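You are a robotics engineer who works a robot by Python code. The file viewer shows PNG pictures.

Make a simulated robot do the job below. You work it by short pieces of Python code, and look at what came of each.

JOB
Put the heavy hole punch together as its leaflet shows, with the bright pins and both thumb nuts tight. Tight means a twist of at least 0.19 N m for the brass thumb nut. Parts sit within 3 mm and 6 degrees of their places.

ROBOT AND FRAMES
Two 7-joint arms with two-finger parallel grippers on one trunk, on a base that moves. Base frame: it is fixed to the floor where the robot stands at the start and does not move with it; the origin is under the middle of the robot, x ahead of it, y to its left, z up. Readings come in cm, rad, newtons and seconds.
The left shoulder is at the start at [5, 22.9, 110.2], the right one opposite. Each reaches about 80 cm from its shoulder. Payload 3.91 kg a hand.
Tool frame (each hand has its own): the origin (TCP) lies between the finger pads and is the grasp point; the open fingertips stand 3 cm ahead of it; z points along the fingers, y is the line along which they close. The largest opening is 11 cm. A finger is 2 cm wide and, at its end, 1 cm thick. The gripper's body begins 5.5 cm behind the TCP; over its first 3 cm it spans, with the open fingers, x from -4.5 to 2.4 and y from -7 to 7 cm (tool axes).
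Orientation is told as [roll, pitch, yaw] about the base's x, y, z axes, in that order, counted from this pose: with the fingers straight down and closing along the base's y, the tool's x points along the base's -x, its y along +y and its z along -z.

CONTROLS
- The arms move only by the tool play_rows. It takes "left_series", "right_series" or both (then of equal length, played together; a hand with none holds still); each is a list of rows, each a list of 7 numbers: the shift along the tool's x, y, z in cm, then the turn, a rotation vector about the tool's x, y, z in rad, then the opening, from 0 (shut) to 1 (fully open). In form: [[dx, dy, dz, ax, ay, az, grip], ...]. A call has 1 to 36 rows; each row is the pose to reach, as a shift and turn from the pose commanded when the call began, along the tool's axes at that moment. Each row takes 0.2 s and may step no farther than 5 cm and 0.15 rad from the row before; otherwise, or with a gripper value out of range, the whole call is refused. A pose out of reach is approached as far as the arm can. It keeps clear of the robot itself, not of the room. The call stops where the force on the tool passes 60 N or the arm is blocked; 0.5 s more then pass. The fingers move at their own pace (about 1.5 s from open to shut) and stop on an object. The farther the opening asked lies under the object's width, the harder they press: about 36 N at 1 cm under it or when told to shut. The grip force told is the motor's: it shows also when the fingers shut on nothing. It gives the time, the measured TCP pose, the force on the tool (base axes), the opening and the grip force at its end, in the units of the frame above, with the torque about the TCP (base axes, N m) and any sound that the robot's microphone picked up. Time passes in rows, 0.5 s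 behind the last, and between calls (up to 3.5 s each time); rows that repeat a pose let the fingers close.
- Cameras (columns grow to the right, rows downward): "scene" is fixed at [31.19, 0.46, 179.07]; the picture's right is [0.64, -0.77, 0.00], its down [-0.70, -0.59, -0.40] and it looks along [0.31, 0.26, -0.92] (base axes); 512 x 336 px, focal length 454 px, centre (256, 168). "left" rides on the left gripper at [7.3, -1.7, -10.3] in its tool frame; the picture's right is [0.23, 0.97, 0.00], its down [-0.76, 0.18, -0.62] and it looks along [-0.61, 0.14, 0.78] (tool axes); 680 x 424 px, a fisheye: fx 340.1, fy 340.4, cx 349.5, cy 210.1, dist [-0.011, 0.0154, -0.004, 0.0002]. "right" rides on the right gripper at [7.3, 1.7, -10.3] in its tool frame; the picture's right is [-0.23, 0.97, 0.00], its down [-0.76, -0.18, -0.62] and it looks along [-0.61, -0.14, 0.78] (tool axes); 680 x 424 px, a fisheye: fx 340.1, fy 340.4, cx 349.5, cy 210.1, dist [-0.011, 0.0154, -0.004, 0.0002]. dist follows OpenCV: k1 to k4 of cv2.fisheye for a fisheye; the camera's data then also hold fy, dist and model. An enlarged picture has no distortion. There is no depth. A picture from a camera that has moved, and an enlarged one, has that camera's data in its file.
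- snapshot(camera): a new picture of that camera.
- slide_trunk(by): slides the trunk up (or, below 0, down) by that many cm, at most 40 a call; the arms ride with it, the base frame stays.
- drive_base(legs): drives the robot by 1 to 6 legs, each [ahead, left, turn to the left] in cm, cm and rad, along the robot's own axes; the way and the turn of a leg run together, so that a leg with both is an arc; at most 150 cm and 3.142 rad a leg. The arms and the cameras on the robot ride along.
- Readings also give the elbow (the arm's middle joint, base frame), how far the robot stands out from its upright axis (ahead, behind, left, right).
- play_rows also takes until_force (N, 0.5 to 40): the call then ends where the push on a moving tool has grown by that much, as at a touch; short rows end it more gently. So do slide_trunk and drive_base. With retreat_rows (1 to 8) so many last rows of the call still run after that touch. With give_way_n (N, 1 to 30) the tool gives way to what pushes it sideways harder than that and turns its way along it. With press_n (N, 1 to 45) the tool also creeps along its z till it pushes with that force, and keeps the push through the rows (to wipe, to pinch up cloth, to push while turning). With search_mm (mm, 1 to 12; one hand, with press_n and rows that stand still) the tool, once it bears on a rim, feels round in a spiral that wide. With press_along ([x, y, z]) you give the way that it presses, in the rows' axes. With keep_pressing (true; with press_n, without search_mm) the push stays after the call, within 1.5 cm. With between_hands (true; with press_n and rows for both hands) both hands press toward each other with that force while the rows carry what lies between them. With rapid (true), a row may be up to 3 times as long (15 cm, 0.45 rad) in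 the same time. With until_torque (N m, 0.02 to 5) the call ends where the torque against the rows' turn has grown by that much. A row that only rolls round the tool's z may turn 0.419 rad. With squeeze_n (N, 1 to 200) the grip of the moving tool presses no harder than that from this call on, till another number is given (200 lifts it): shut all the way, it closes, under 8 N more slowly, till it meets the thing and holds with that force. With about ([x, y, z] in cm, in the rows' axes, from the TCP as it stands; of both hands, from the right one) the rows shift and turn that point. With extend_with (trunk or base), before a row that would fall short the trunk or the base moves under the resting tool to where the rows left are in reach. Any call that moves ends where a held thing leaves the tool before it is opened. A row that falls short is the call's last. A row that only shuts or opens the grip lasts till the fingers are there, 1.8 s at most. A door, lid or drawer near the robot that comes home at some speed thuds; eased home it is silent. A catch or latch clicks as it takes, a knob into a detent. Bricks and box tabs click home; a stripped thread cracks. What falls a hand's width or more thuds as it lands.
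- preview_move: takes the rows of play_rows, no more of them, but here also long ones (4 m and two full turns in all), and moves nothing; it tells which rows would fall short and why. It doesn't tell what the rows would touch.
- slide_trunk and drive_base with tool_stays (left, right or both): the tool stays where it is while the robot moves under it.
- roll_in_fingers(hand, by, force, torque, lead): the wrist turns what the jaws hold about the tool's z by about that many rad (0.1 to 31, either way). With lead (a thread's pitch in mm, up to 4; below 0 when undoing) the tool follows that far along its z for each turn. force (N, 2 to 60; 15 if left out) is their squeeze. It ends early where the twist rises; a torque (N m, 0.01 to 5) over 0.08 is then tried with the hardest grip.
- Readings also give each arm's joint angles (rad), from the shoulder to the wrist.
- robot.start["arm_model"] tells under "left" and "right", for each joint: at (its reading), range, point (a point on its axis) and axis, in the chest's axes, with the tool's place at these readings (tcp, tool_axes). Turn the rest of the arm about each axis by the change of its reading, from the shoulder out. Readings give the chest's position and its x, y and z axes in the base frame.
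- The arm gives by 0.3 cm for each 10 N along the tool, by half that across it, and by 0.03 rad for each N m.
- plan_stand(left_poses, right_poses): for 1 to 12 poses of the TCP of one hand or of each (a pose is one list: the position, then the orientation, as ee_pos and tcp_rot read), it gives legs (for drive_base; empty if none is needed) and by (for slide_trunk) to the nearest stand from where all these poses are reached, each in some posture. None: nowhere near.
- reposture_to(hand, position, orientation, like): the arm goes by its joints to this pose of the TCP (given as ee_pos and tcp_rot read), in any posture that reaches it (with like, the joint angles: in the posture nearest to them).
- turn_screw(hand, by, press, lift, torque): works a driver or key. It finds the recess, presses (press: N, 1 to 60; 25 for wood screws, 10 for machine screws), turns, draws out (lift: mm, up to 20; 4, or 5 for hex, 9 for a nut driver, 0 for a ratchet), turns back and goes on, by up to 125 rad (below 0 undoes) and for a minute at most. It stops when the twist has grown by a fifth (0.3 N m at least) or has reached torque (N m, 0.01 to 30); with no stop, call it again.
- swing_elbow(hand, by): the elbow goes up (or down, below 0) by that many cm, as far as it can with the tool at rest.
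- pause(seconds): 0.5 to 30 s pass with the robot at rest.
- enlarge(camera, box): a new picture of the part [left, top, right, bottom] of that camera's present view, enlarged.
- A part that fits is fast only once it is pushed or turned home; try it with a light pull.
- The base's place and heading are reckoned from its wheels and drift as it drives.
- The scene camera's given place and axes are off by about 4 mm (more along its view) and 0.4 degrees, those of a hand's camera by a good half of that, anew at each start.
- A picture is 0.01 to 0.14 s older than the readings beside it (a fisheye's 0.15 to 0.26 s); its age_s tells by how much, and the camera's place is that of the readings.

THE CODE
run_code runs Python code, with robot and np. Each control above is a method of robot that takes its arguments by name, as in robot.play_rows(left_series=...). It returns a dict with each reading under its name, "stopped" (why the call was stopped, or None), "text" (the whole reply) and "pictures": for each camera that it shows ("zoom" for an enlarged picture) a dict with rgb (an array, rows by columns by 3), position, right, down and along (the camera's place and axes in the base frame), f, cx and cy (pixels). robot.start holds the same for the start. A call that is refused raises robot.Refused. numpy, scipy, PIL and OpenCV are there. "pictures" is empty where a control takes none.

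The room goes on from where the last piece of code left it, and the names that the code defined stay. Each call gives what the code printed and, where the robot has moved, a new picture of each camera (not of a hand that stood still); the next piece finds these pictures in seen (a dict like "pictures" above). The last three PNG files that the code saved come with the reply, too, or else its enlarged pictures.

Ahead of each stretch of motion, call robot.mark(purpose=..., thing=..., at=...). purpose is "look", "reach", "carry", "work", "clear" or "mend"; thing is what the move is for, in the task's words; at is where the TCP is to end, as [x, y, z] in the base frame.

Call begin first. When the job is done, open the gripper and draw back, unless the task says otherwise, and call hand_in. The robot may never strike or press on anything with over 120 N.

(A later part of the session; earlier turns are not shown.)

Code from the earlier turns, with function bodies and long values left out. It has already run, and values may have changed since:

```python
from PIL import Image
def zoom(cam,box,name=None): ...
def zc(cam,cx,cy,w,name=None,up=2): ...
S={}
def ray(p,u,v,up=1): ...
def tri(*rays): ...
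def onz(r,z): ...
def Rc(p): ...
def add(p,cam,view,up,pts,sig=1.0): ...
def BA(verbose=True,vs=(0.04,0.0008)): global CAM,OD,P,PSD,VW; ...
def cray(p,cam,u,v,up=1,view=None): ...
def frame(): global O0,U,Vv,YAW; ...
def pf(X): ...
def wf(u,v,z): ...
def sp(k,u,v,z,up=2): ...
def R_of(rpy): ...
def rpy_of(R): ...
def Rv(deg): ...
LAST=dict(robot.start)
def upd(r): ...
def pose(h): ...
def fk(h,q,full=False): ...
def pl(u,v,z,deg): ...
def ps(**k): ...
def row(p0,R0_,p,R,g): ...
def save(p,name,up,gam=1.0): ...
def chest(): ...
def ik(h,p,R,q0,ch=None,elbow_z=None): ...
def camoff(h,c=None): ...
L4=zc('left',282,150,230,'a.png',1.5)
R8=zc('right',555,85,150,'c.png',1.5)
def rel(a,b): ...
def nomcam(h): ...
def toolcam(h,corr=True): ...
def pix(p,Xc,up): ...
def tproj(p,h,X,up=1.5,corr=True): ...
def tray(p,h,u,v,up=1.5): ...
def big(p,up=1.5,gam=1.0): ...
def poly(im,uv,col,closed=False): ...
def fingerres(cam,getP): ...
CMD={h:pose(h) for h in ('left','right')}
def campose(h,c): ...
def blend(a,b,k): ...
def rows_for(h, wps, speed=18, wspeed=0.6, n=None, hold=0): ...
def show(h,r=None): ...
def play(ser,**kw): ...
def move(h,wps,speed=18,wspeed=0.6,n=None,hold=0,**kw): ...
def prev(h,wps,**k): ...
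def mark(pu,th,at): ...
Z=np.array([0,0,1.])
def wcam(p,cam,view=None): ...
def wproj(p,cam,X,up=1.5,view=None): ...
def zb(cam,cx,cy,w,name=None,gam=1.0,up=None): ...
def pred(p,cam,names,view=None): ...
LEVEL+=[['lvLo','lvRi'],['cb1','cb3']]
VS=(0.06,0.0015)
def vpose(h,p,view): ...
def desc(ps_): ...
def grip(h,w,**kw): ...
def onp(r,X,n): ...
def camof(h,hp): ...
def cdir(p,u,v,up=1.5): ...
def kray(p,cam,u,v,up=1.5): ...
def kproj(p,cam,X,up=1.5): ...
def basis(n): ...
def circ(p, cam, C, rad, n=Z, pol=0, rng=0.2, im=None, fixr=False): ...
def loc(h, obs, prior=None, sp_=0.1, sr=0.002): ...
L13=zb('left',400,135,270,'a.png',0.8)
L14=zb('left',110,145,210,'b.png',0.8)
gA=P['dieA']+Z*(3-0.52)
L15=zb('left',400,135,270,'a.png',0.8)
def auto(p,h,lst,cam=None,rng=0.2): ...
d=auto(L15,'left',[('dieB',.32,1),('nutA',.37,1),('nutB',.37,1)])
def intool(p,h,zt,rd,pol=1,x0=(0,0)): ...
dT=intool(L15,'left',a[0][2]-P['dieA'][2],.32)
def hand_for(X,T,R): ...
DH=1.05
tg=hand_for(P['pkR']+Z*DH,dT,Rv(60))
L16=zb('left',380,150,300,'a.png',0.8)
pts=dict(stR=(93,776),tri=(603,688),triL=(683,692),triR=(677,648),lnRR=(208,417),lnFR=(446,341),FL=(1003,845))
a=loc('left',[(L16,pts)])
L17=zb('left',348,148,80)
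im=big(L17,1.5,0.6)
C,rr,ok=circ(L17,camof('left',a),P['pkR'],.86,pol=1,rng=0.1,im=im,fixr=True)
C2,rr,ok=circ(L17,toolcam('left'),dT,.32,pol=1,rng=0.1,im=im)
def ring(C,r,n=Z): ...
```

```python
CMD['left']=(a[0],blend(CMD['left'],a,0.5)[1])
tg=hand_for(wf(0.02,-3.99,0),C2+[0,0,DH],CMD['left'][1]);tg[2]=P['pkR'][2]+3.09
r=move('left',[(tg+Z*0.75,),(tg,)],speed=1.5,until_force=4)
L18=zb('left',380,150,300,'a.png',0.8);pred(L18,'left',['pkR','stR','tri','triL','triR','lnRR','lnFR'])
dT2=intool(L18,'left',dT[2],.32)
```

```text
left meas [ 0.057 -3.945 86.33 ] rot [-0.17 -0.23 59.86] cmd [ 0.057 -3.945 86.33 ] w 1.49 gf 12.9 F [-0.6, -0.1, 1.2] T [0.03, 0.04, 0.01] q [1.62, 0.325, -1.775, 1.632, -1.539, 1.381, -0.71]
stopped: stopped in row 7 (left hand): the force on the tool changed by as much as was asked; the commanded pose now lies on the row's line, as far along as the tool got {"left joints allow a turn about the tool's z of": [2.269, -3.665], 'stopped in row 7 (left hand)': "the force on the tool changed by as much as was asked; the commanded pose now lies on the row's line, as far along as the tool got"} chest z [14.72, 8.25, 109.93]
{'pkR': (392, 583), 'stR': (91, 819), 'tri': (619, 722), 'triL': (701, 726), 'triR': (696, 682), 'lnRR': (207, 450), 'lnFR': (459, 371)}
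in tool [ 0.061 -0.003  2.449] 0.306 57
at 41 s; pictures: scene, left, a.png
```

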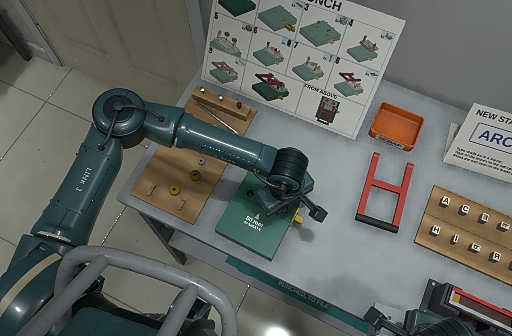

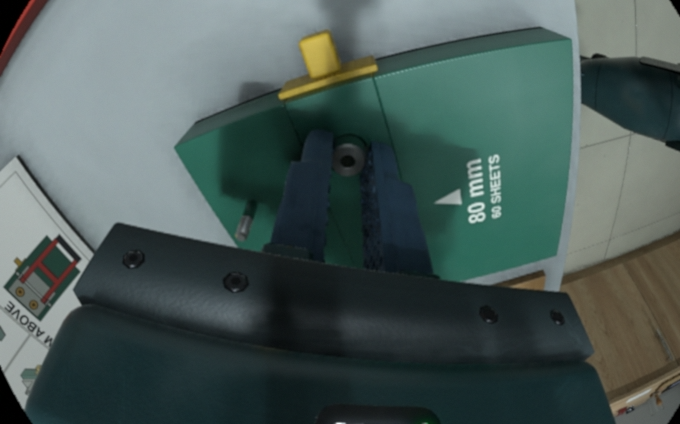

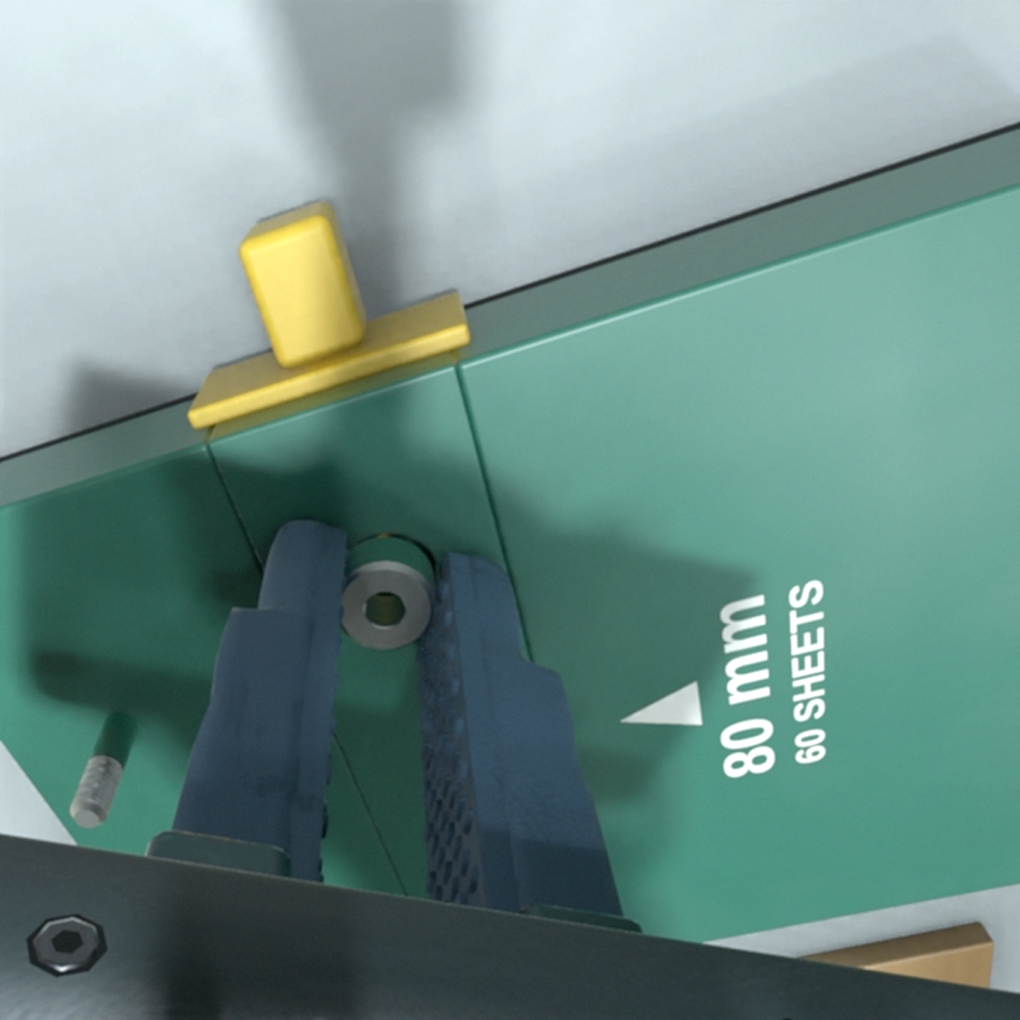

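```python
pts=dict(stR=(88,818),tri=(619,721),triL=(704,726),triR=(697,680),lnRR=(207,444),lnFR=(458,365))
a=loc('left',[(L18,pts)],prior=blend(a,campose('left',L18),0.3),sp_=1)
L17=zb('left',348,150,60);im=big(L17,1.5,0.5);Image.fromarray(im).save('b.png')
poly(im,kproj(L17,camof('left',a),ring(P['pkR'],0.86)),(255,0,0))
poly(im,kproj(L17,toolcam('left'),ring(C2+[0,0,0.95],0.79)),(255,255,0))
Image.fromarray(im).save('a.png')
print('die at',pf(a[0]+a[1]@(C2+[0,0,DH])))
```

```text
loc (array([ 0.138, -3.951, 86.188]), array([-0.06, -0.11, 59.96])) res [0.3 0.6 1.4 0.5 1.1 1.1] cmd [ 0.057 -3.945 86.33 ]
die at [ 0.118 -3.998 82.689]
at 41 s; pictures: b.png, a.png
```

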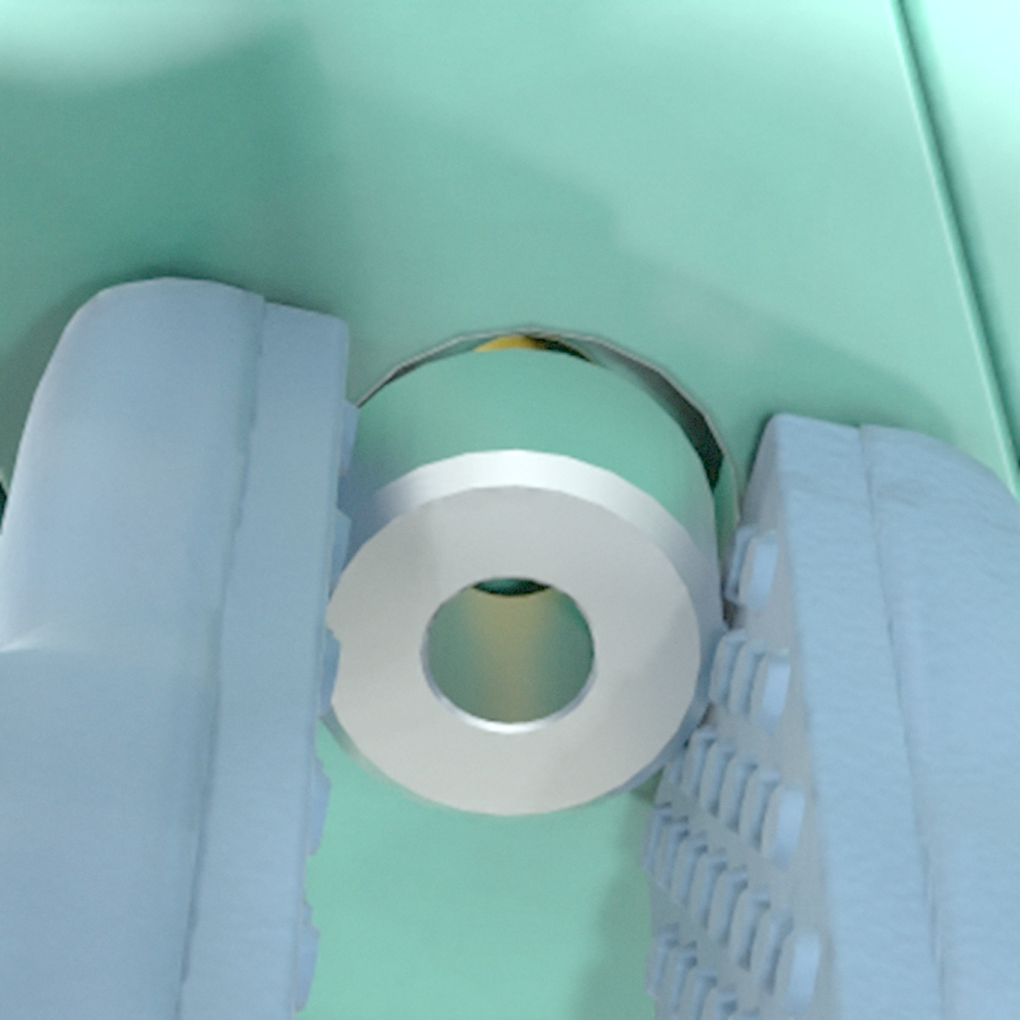

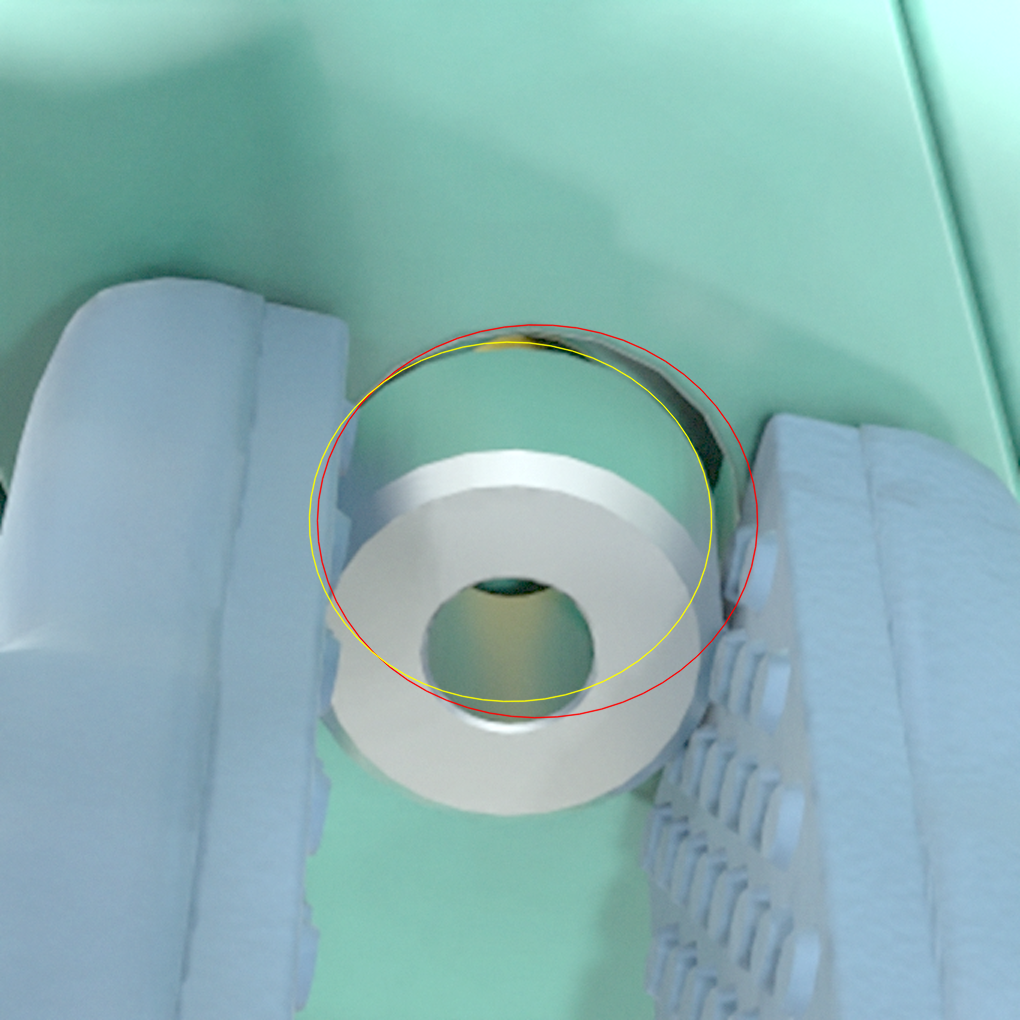

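```python
CMD['left']=(a[0]+Z*0.04,a[1]);c0=CMD['left'][0]
sh=-0.07*U-0.03*Vv
r=move('left',[(c0+sh,),(c0+sh-Z*0.3,)],speed=0.6,until_force=6)
L18=zb('left',380,150,300,'a.png',0.8);pred(L18,'left',['pkR','stR','tri','triL','triR','lnRR','lnFR'])
L17=zb('left',348,150,60,'b.png',0.5)
```

```text
left meas [-0.085 -3.895 85.97 ] rot [-0.17 -0.23 59.86] cmd [ 0.068 -3.981 85.928] w 1.49 gf 14.0 F [0.2, 0.0, 0.9] T [-0.01, 0.03, -0.03] q [1.616, 0.325, -1.778, 1.635, -1.543, 1.377, -0.707]
stopped: None {"left joints allow a turn about the tool's z of": [2.269, -3.665]} chest z [14.72, 8.25, 109.93]
{'pkR': (390, 589), 'stR': (87, 827), 'tri': (620, 728), 'triL': (702, 732), 'triR': (698, 688), 'lnRR': (204, 455), 'lnFR': (458, 375)}
at 42 s; pictures: scene, a.png, b.png
```

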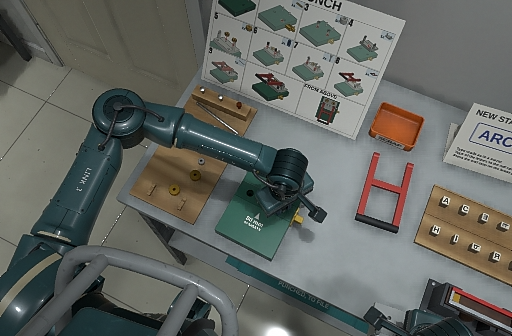

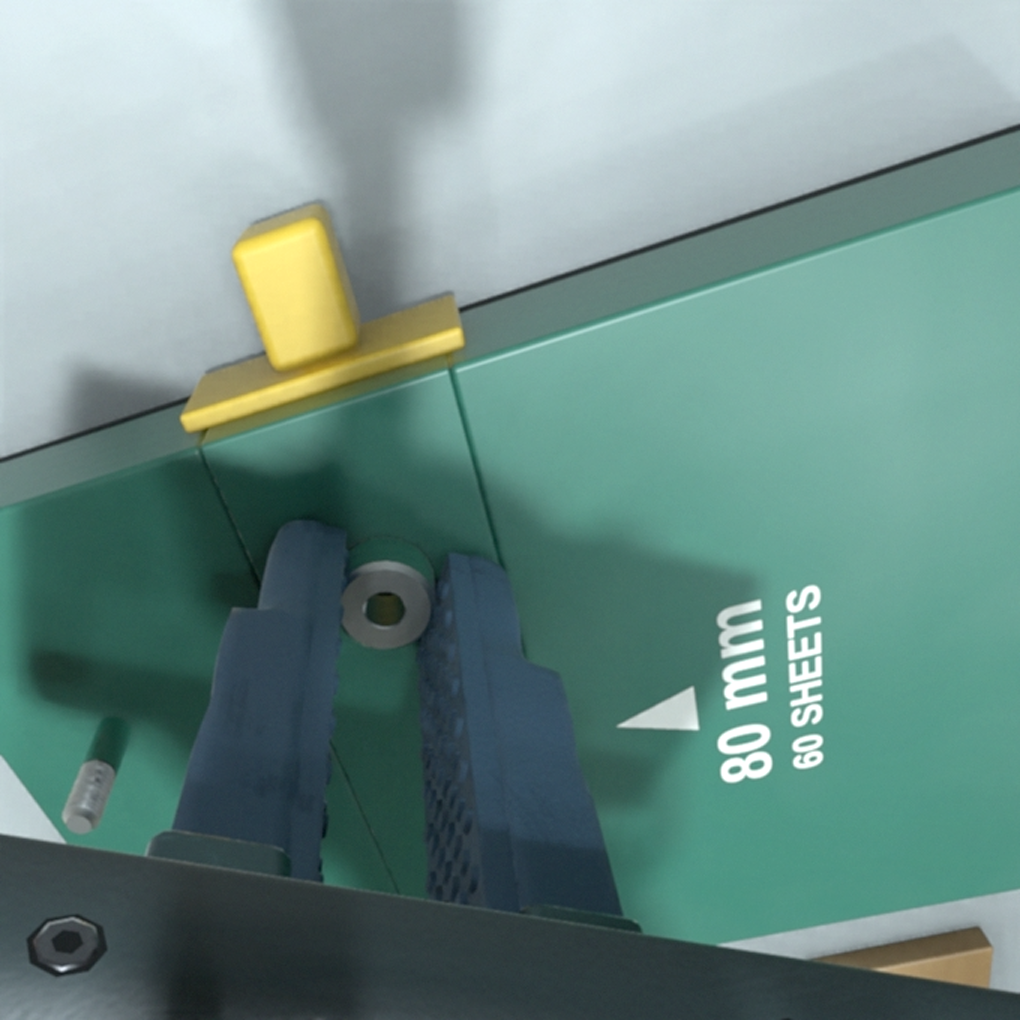

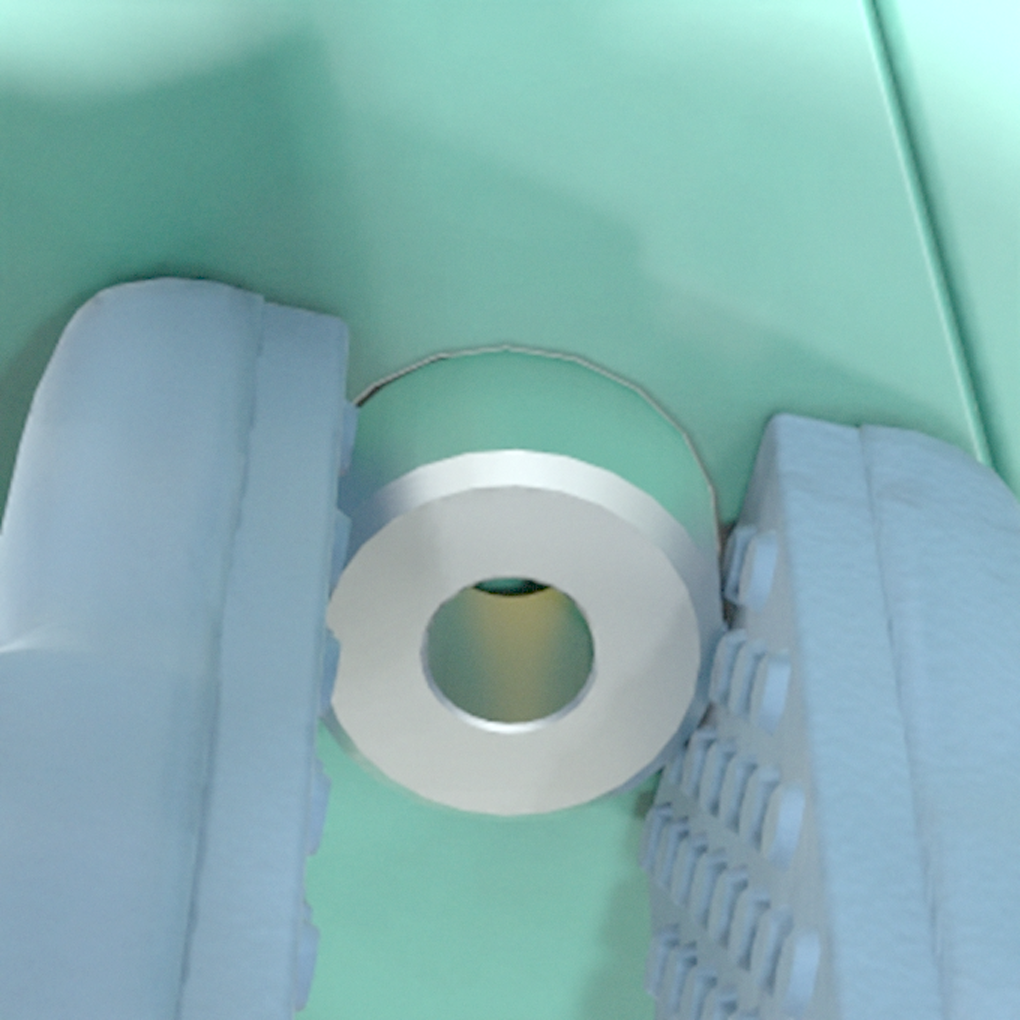

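```python
pts=dict(stR=(79,825),tri=(615,728),triL=(700,731),triR=(694,685),lnRR=(200,448),lnFR=(452,369))
a=loc('left',[(L18,pts)],prior=blend(a,campose('left',L18),0.3),sp_=1)
c0=CMD['left'][0]
r=move('left',[(c0-Z*0.35,)],speed=0.4,until_force=3)
L18=zb('left',380,150,300,'a.png',0.8);pred(L18,'left',['pkR','stR','tri','triL','triR','lnRR','lnFR'])
L17=zb('left',348,150,60,'b.png',0.5)
```

```text
loc (array([ 0.041, -3.929, 86.034]), array([-0.09, -0.11, 59.97])) res [0.3 1.3 0.7 0.6 1.9 0.9] cmd [ 0.068 -3.981 85.928]
left meas [-0.078 -3.907 85.97 ] rot [-0.17 -0.23 59.86] cmd [-0.078 -3.907 85.97 ] w 1.49 gf 14.1 F [-0.1, 0.4, 1.0] T [0.03, 0.04, 0.02] q [1.616, 0.325, -1.777, 1.634, -1.543, 1.377, -0.707]
stopped: stopped in row 4 (left hand): the force on the tool changed by as much as was asked; the commanded pose now lies on the row's line, as far along as the tool got {"left joints allow a turn about the tool's z of": [2.269, -3.665], 'stopped in row 4 (left hand)': "the force on the tool changed by as much as was asked; the commanded pose now lies on the row's line, as far along as the tool got"} chest z [14.72, 8.25, 109.93]
{'pkR': (391, 590), 'stR': (87, 828), 'tri': (620, 729), 'triL': (703, 733), 'triR': (698, 689), 'lnRR': (204, 456), 'lnFR': (459, 377)}
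at 43 s; pictures: scene, a.png, b.png
```

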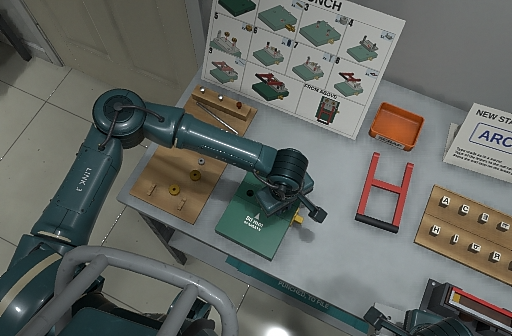

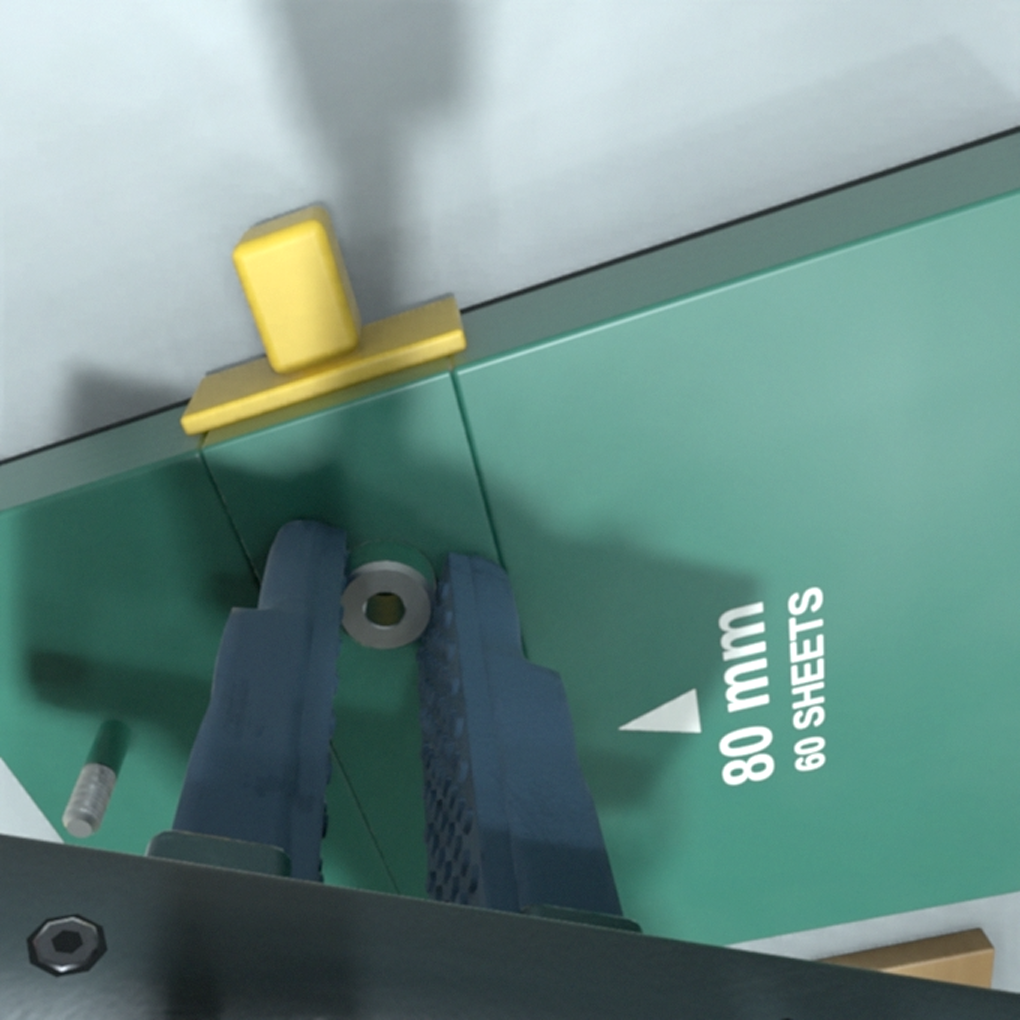

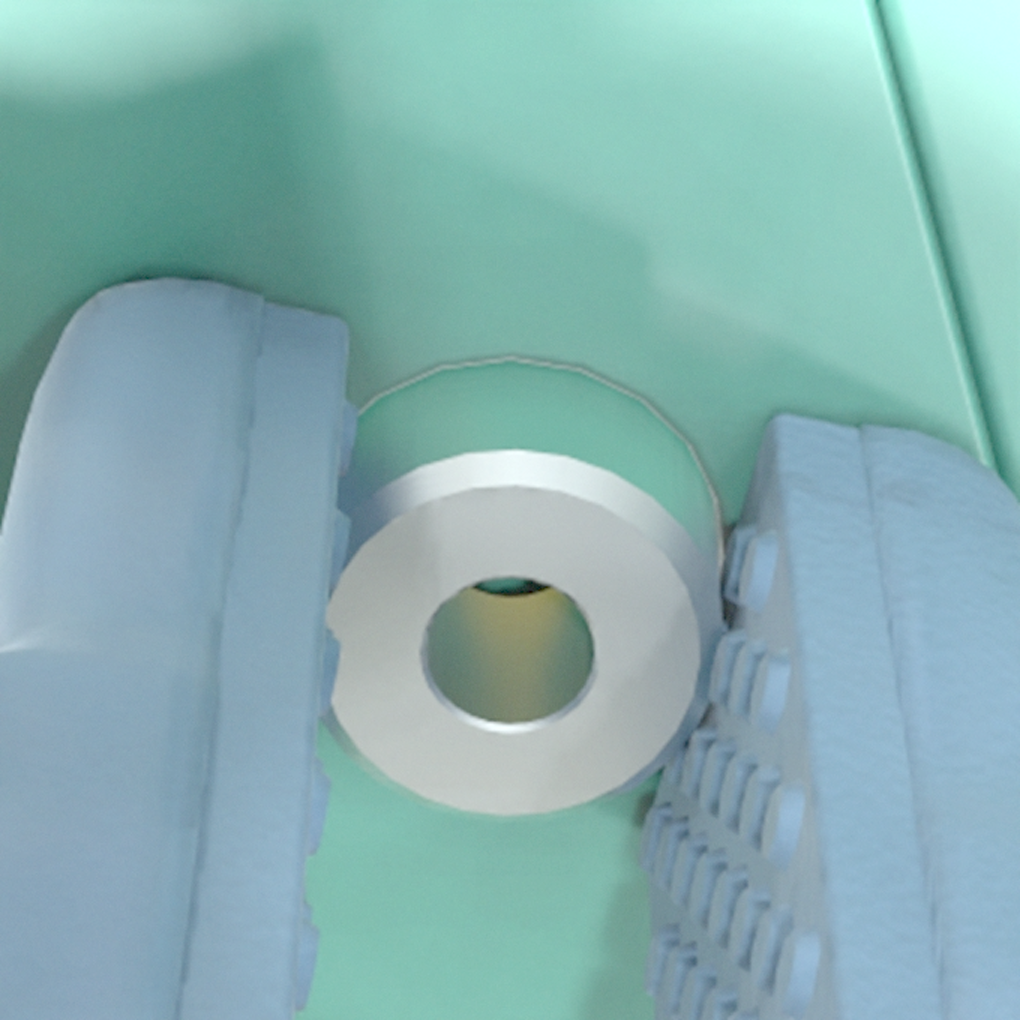

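```python
CMD['left']=(wf(0.05,-3.95,85.96),a[1])
mark('clear','die',wf(0,-3.95,86.1))
r=move('left',[(CMD['left'][0]+Z*0.08,None,2.7)],n=2,hold=1)
L17=zb('left',348,150,80,'b.png',0.5)
```

```text
left meas [-0.021 -3.98  86.09 ] rot [-0.06 -0.23 59.86] cmd [ 0.05 -3.95 86.04] w 2.71 gf 0.0 F [0.9, -0.1, 0.8] T [0.0, 0.02, -0.01] q [1.616, 0.323, -1.777, 1.632, -1.541, 1.379, -0.709]
stopped: None {"left joints allow a turn about the tool's z of": [2.269, -3.665]} chest z [14.73, 8.25, 109.93]
at 44 s; pictures: scene, left, b.png
```

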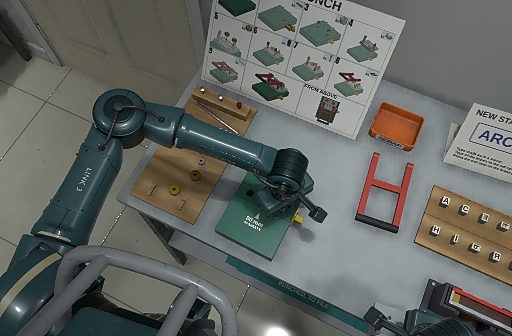

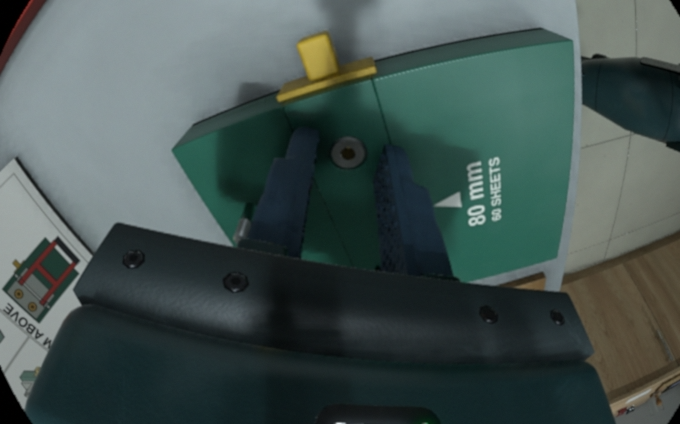

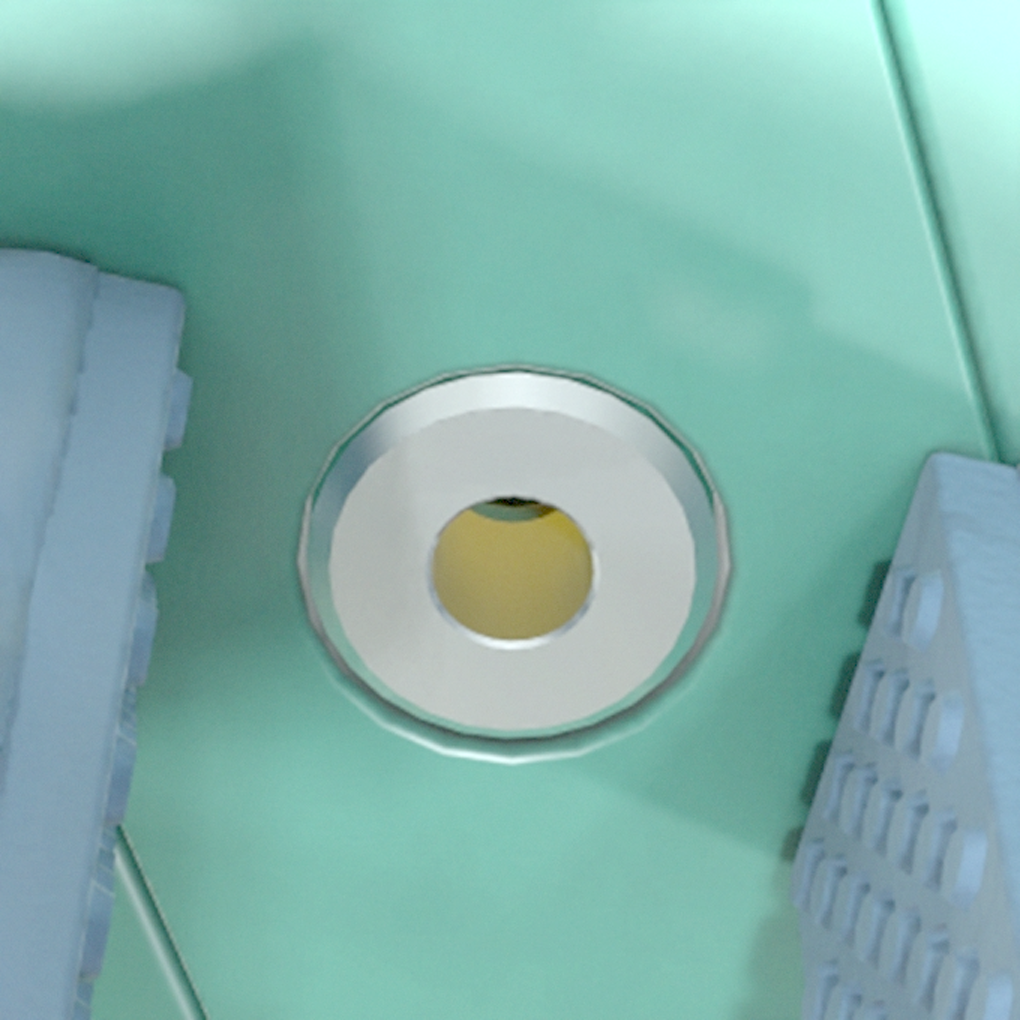

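```python
gB=P['dieB']+Z*(3-0.45)
mark('reach','die',gB)
r=move('left',[(wf(0,-3,88.6),),(wf(1.8,15,88.3),),(gB+Z*2.2,Rv(60),2.6)],speed=16)
L13=zb('left',400,135,270,'a.png',0.8)
d=auto(L13,'left',[('dieB',.32,1),('nutA',.37,1),('nutB',.37,1)])
a=loc('left',[(L13,d)])
```

```text
left meas [ 1.967 18.374 86.31 ] rot [-0.17 -0.11 59.86] cmd [ 2.158 18.14  86.391] w 2.71 gf 0.1 F [-0.6, -1.4, 0.2] T [0.02, 0.02, 0.01] q [1.651, 0.949, -1.815, 1.84, -1.576, 1.384, -1.124]
stopped: None {"left joints allow a turn about the tool's z of": [1.745, -4.014]} chest z [14.73, 8.25, 109.91]
  dieB [-0.035  0.088  0.   ] 0.304 68 [290.8 605.3]
  nutA [0.037 0.118 0.   ] 0.366 67 [905.4 555.3]
  nutB [-0.001  0.123  0.   ] 0.372 72 [529.  510.4]
loc (array([ 2.094, 18.062, 86.479]), array([-0.07, -0.07, 59.96])) res [0.8 0.4 0.6] cmd [ 2.158 18.14  86.391]
at 46 s; pictures: scene, left, a.png
```

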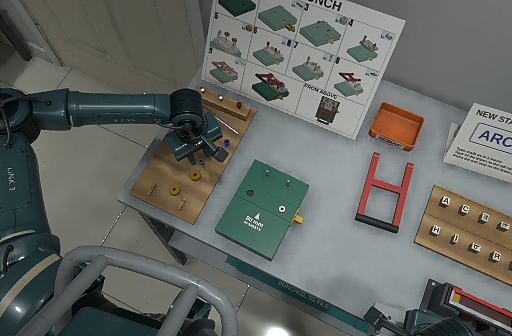

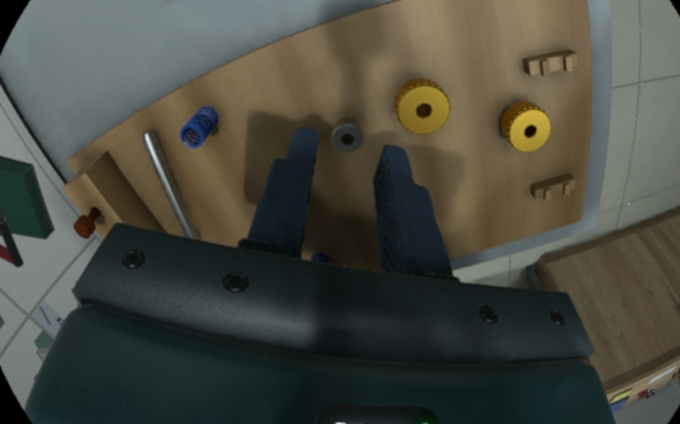

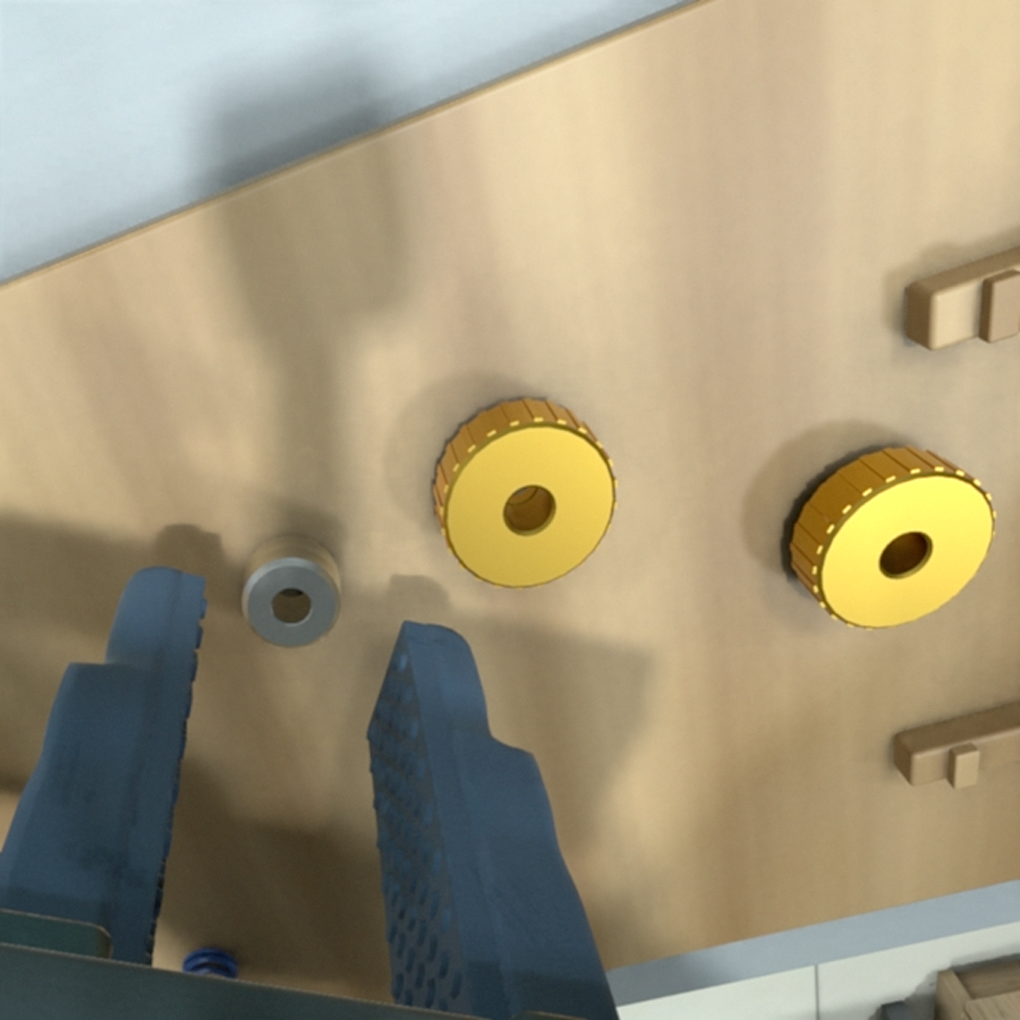

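```python
CMD['left']=(a[0],blend(CMD['left'],a,0.5)[1])
r=move('left',[(gB,Rv(60))],speed=6)
r=grip('left',0,squeeze_n=15)
L15=zb('left',400,135,270)
d=auto(L15,'left',[('nutB',.37,1)]);L15b=zb('left',540,150,160);d2=auto(L15b,'left',[('nutA',.37,1)])
a=loc('left',[(L15,d),(L15b,d2)])
dT=intool(L15,'left',a[0][2]-P['dieB'][2],.32)
assert 1.35<LAST['left_width']<1.65
CMD['left']=blend(CMD['left'],a,0.6)
tg=hand_for(P['pkL']+Z*DH+0.04*U,dT,Rv(60))
mark('carry','die',tg-Z*0.4)
r=move('left',[(gB+Z*4.0,),(wf(0.2,6,88.6),),(tg+Z*0.8,Rv(60))],speed=14)
L16=zb('left',380,150,300,'a.png',0.8);pred(L16,'left',['pkR','pkL','stR','stL','tri','triL','triR','lnRL','lnFL','BR'])
```

```text
left meas [ 2.112 18.191 84.03 ] rot [ 0.23  0.29 59.8 ] cmd [ 2.158 18.14  84.191] w 2.71 gf 0.0 F [-0.1, -0.5, -0.3] T [-0.03, 0.02, -0.03] q [1.602, 0.934, -1.827, 1.813, -1.602, 1.342, -1.131]
stopped: None {"left joints allow a turn about the tool's z of": [1.745, -4.014]} chest z [14.73, 8.25, 109.91]
left meas [ 2.126 18.208 84.03 ] rot [ 0.34  0.23 59.8 ] cmd [ 2.158 18.14  84.191] w 1.53 gf 13.0 F [0.4, -0.7, 1.0] T [0.0, 0.01, 0.01] q [1.602, 0.934, -1.827, 1.812, -1.602, 1.344, -1.131]
stopped: None {'left_mean force': [0.33, 0.06, 0.31], 'right_mean force': [0.04, -0.06, -5.03], "left joints allow a turn about the tool's z of": [1.745, -4.014]} chest z [14.73, 8.25, 109.91]
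  nutB [ 0.002 -0.078  0.   ] 0.379 72 [569.8 573.5]
  nutA [-0.024 -0.059  0.   ] 0.378 72 [474.7 581.6]
loc (array([ 2.203, 18.137, 84.085]), array([ 0.14,  0.08, 59.88])) res [0.3 0.3] cmd [ 2.158 18.14  84.191]
in tool [ 0.035 -0.007  2.444] 0.309 53
left meas [-0.066  4.293 87.15 ] rot [ 0.34  0.23 59.8 ] cmd [ 0.044  4.033 87.151] w 1.53 gf 12.6 F [-0.7, -1.0, 0.2] T [0.0, -0.04, 0.01] q [1.644, 0.579, -1.775, 1.799, -1.543, 1.398, -0.798]
stopped: None {"left joints allow a turn about the tool's z of": [2.094, -3.84]} chest z [14.58, 8.1, 109.66]
{'pkR': (185, -36), 'pkL': (386, 550), 'stR': (-233, 288), 'stL': (4, 643), 'tri': (515, 237), 'triL': (624, 244), 'triR': (614, 160), 'lnRL': (335, 709), 'lnFL': (529, 660), 'BR': (-555, -89)}
at 51 s; pictures: scene, left, a.png
```

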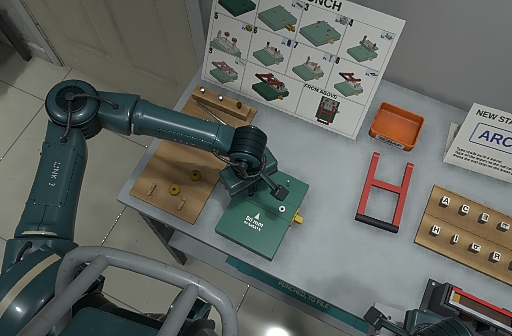

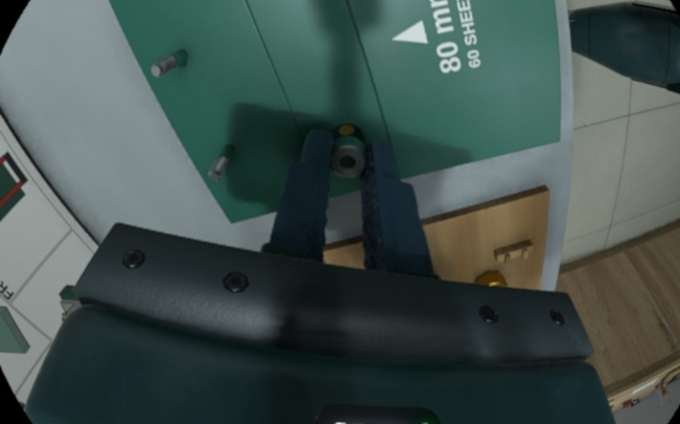

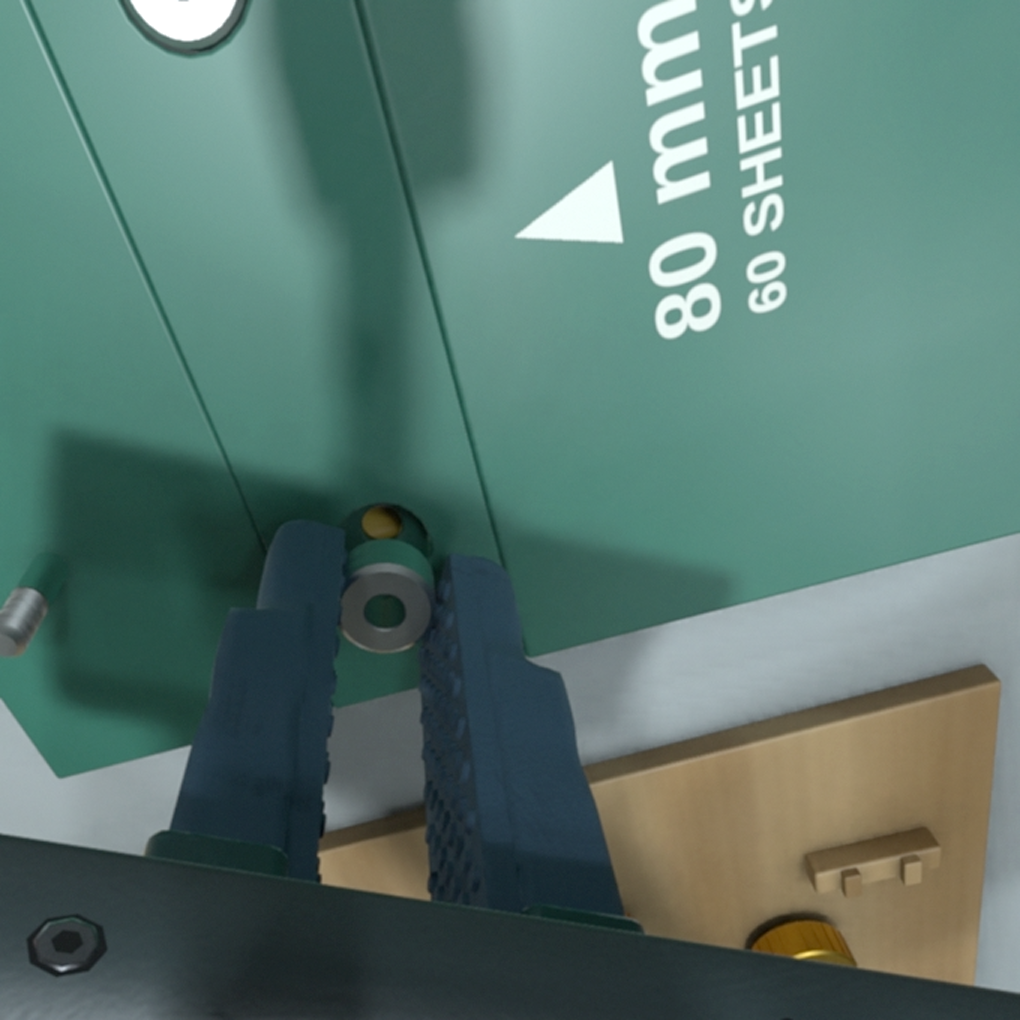

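```python
pts=dict(stL=(8,646),tri=(513,237),triL=(624,243),triR=(613,160),lnFL=(526,656),BL=(61,779),bdFR=(1000,681))
a=loc('left',[(L16,pts)])
L17=zb('left',348,148,80);im=big(L17,1.5,0.6)
C,rr,ok=circ(L17,camof('left',a),P['pkL'],.86,pol=1,rng=0.1,im=im,fixr=True);print(pf(C),rr,ok)
C2,rr,ok=circ(L17,toolcam('left'),dT,.32,pol=1,rng=0.1,im=im);print(C2,rr,ok)
print('die at',pf(a[0]+a[1]@(C2+[0,0,DH])))
Image.fromarray(im).save('b.png')
CMD['left']=(a[0],blend(CMD['left'],a,0.5)[1])
aim=(C+P['pkL'])/2
tg=hand_for(aim,C2+[0,0,DH],CMD['left'][1]);tg[2]=P['pkL'][2]+3.1
assert np.linalg.norm((tg-a[0])[:2])<0.25
r=move('left',[(tg+Z*0.8,),(tg,)],speed=1.2,until_force=9)
L17=zb('left',348,150,60,'c.png',0.5)
```

```text
loc (array([ 0.063,  4.113, 87.208]), array([ 0.26,  0.05, 59.92])) res [2.8 0.7 1.  0.4 2.4 1.1 0.2] cmd [ 0.044  4.033 87.151]
[ 0.056  4.011 82.857] 0.86 30
[0.021 0.005 2.444] 0.317 68
die at [ 0.033  4.103 83.714]
left meas [ 0.021  4.173 86.03 ] rot [ 0.23  0.23 59.8 ] cmd [ 0.047  4.018 85.957] w 1.52 gf 12.5 F [0.2, 0.5, 1.9] T [0.03, -0.05, 0.0] q [1.623, 0.572, -1.785, 1.794, -1.566, 1.379, -0.794]
stopped: None {"left joints allow a turn about the tool's z of": [2.094, -3.665]} chest z [14.56, 8.09, 109.66]
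at 53 s; pictures: scene, left, b.png, c.png
```

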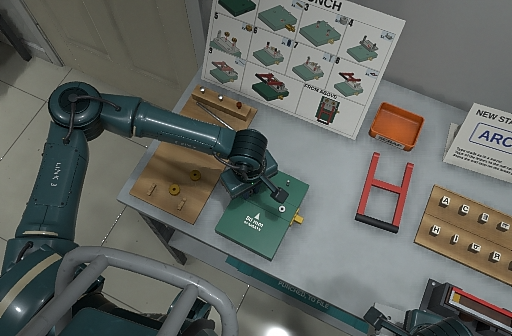

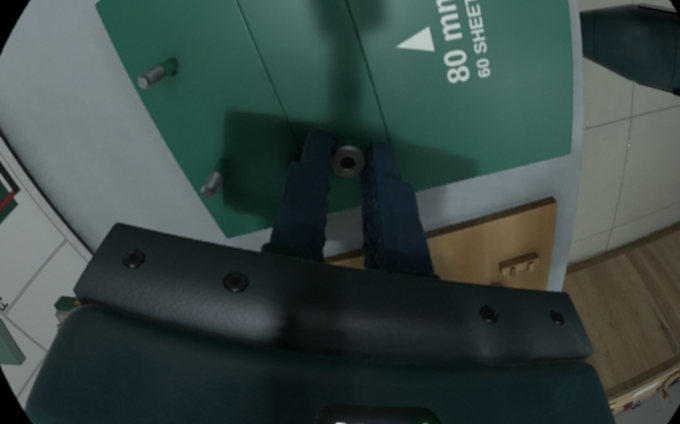

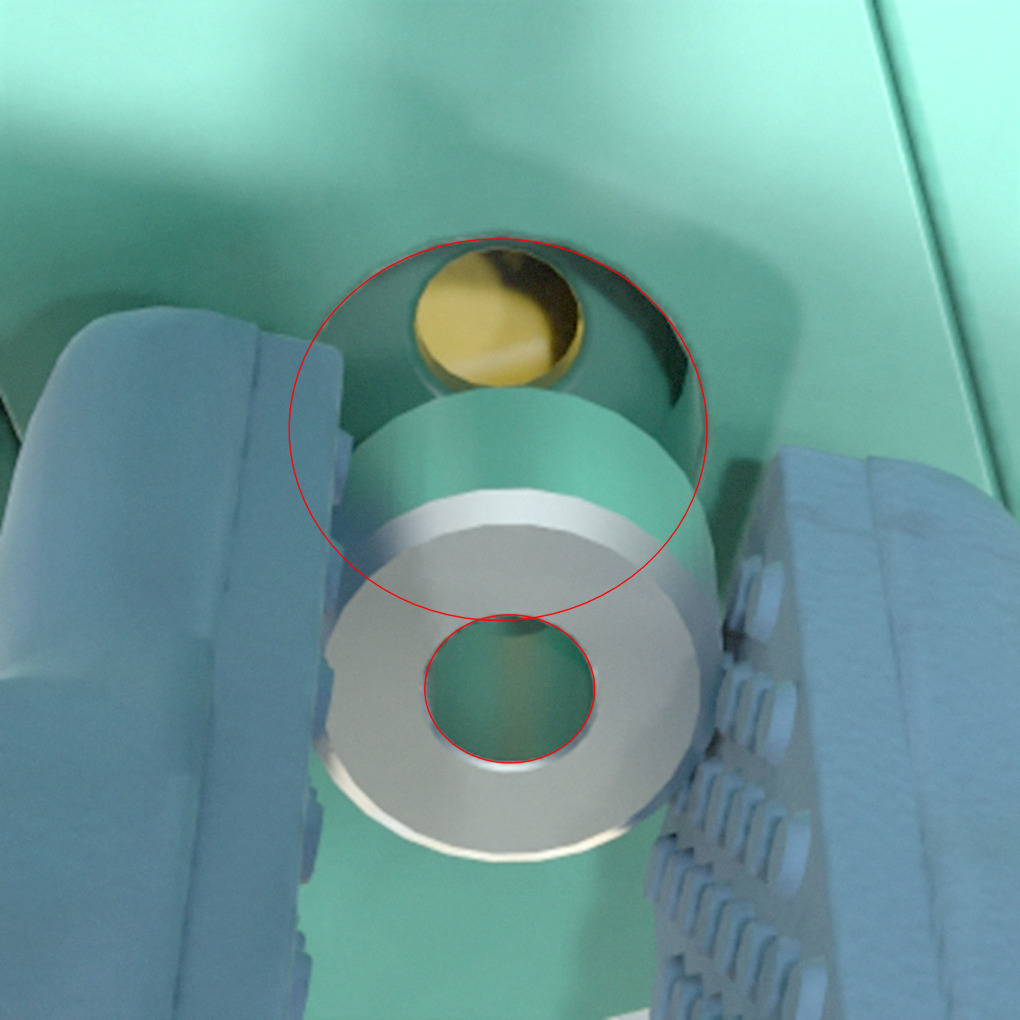

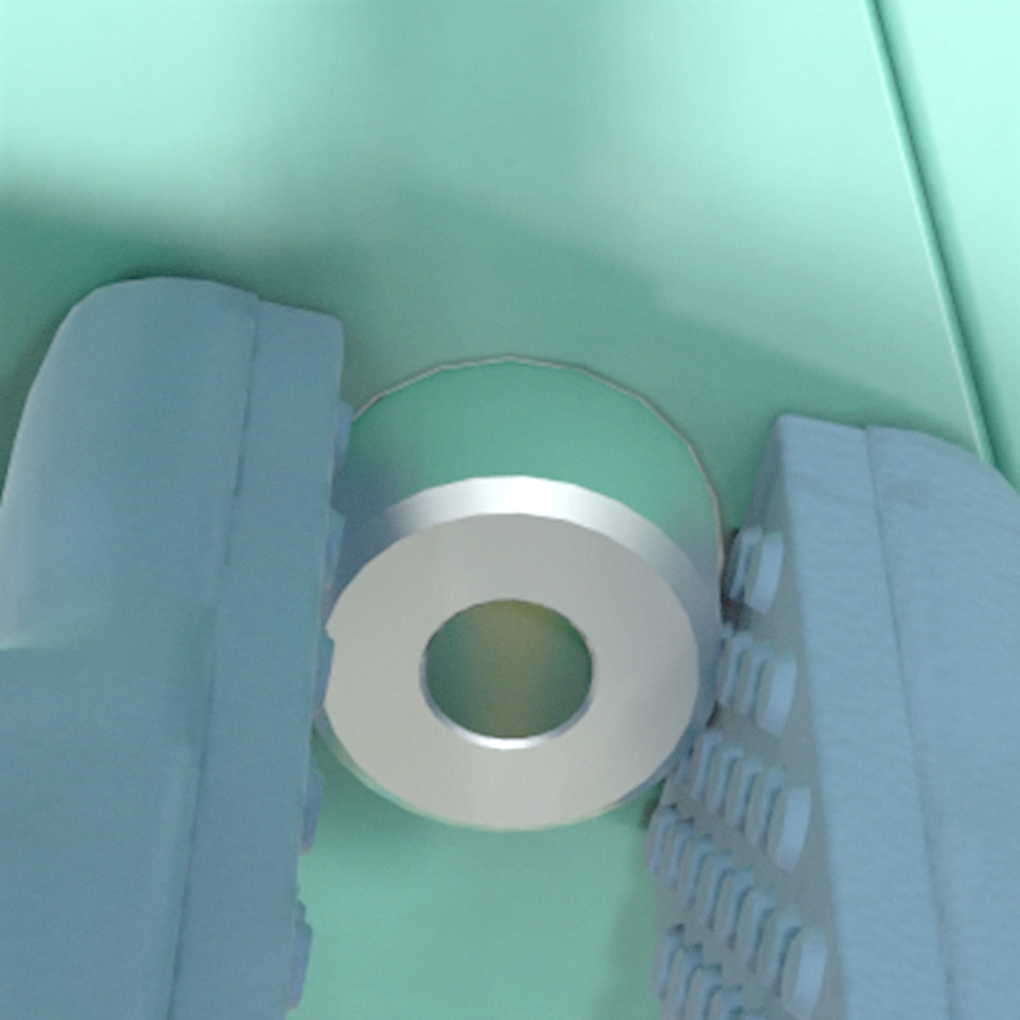

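```python
c0,R_=CMD['left']
r=move('left',[(c0+R_[:,0]*0.08,)],n=2)
mark('clear','die',c0+Z*0.1)
r=move('left',[(CMD['left'][0]+Z*0.08,None,2.7)],n=2,hold=1)
L17=zb('left',348,150,80,'b.png',0.5)
```

```text
left meas [ 0.027  4.151 86.03 ] rot [ 0.17  0.06 59.92] cmd [ 0.007  3.949 85.957] w 1.52 gf 12.1 F [-1.9, 3.1, 3.0] T [0.14, -0.09, 0.06] q [1.623, 0.571, -1.785, 1.792, -1.566, 1.381, -0.792]
stopped: None {"left joints allow a turn about the tool's z of": [2.094, -3.665]} chest z [14.55, 8.1, 109.66]
left meas [-0.077  4.193 86.02 ] rot [ 0.23  0.   59.92] cmd [ 0.007  3.949 86.037] w 2.68 gf 0.1 F [-0.1, 0.4, 0.3] T [0.01, -0.01, 0.02] q [1.623, 0.571, -1.785, 1.794, -1.564, 1.381, -0.791]
stopped: None {"left joints allow a turn about the tool's z of": [2.094, -3.665]} chest z [14.58, 8.09, 109.66]
at 55 s; pictures: scene, left, b.png
```

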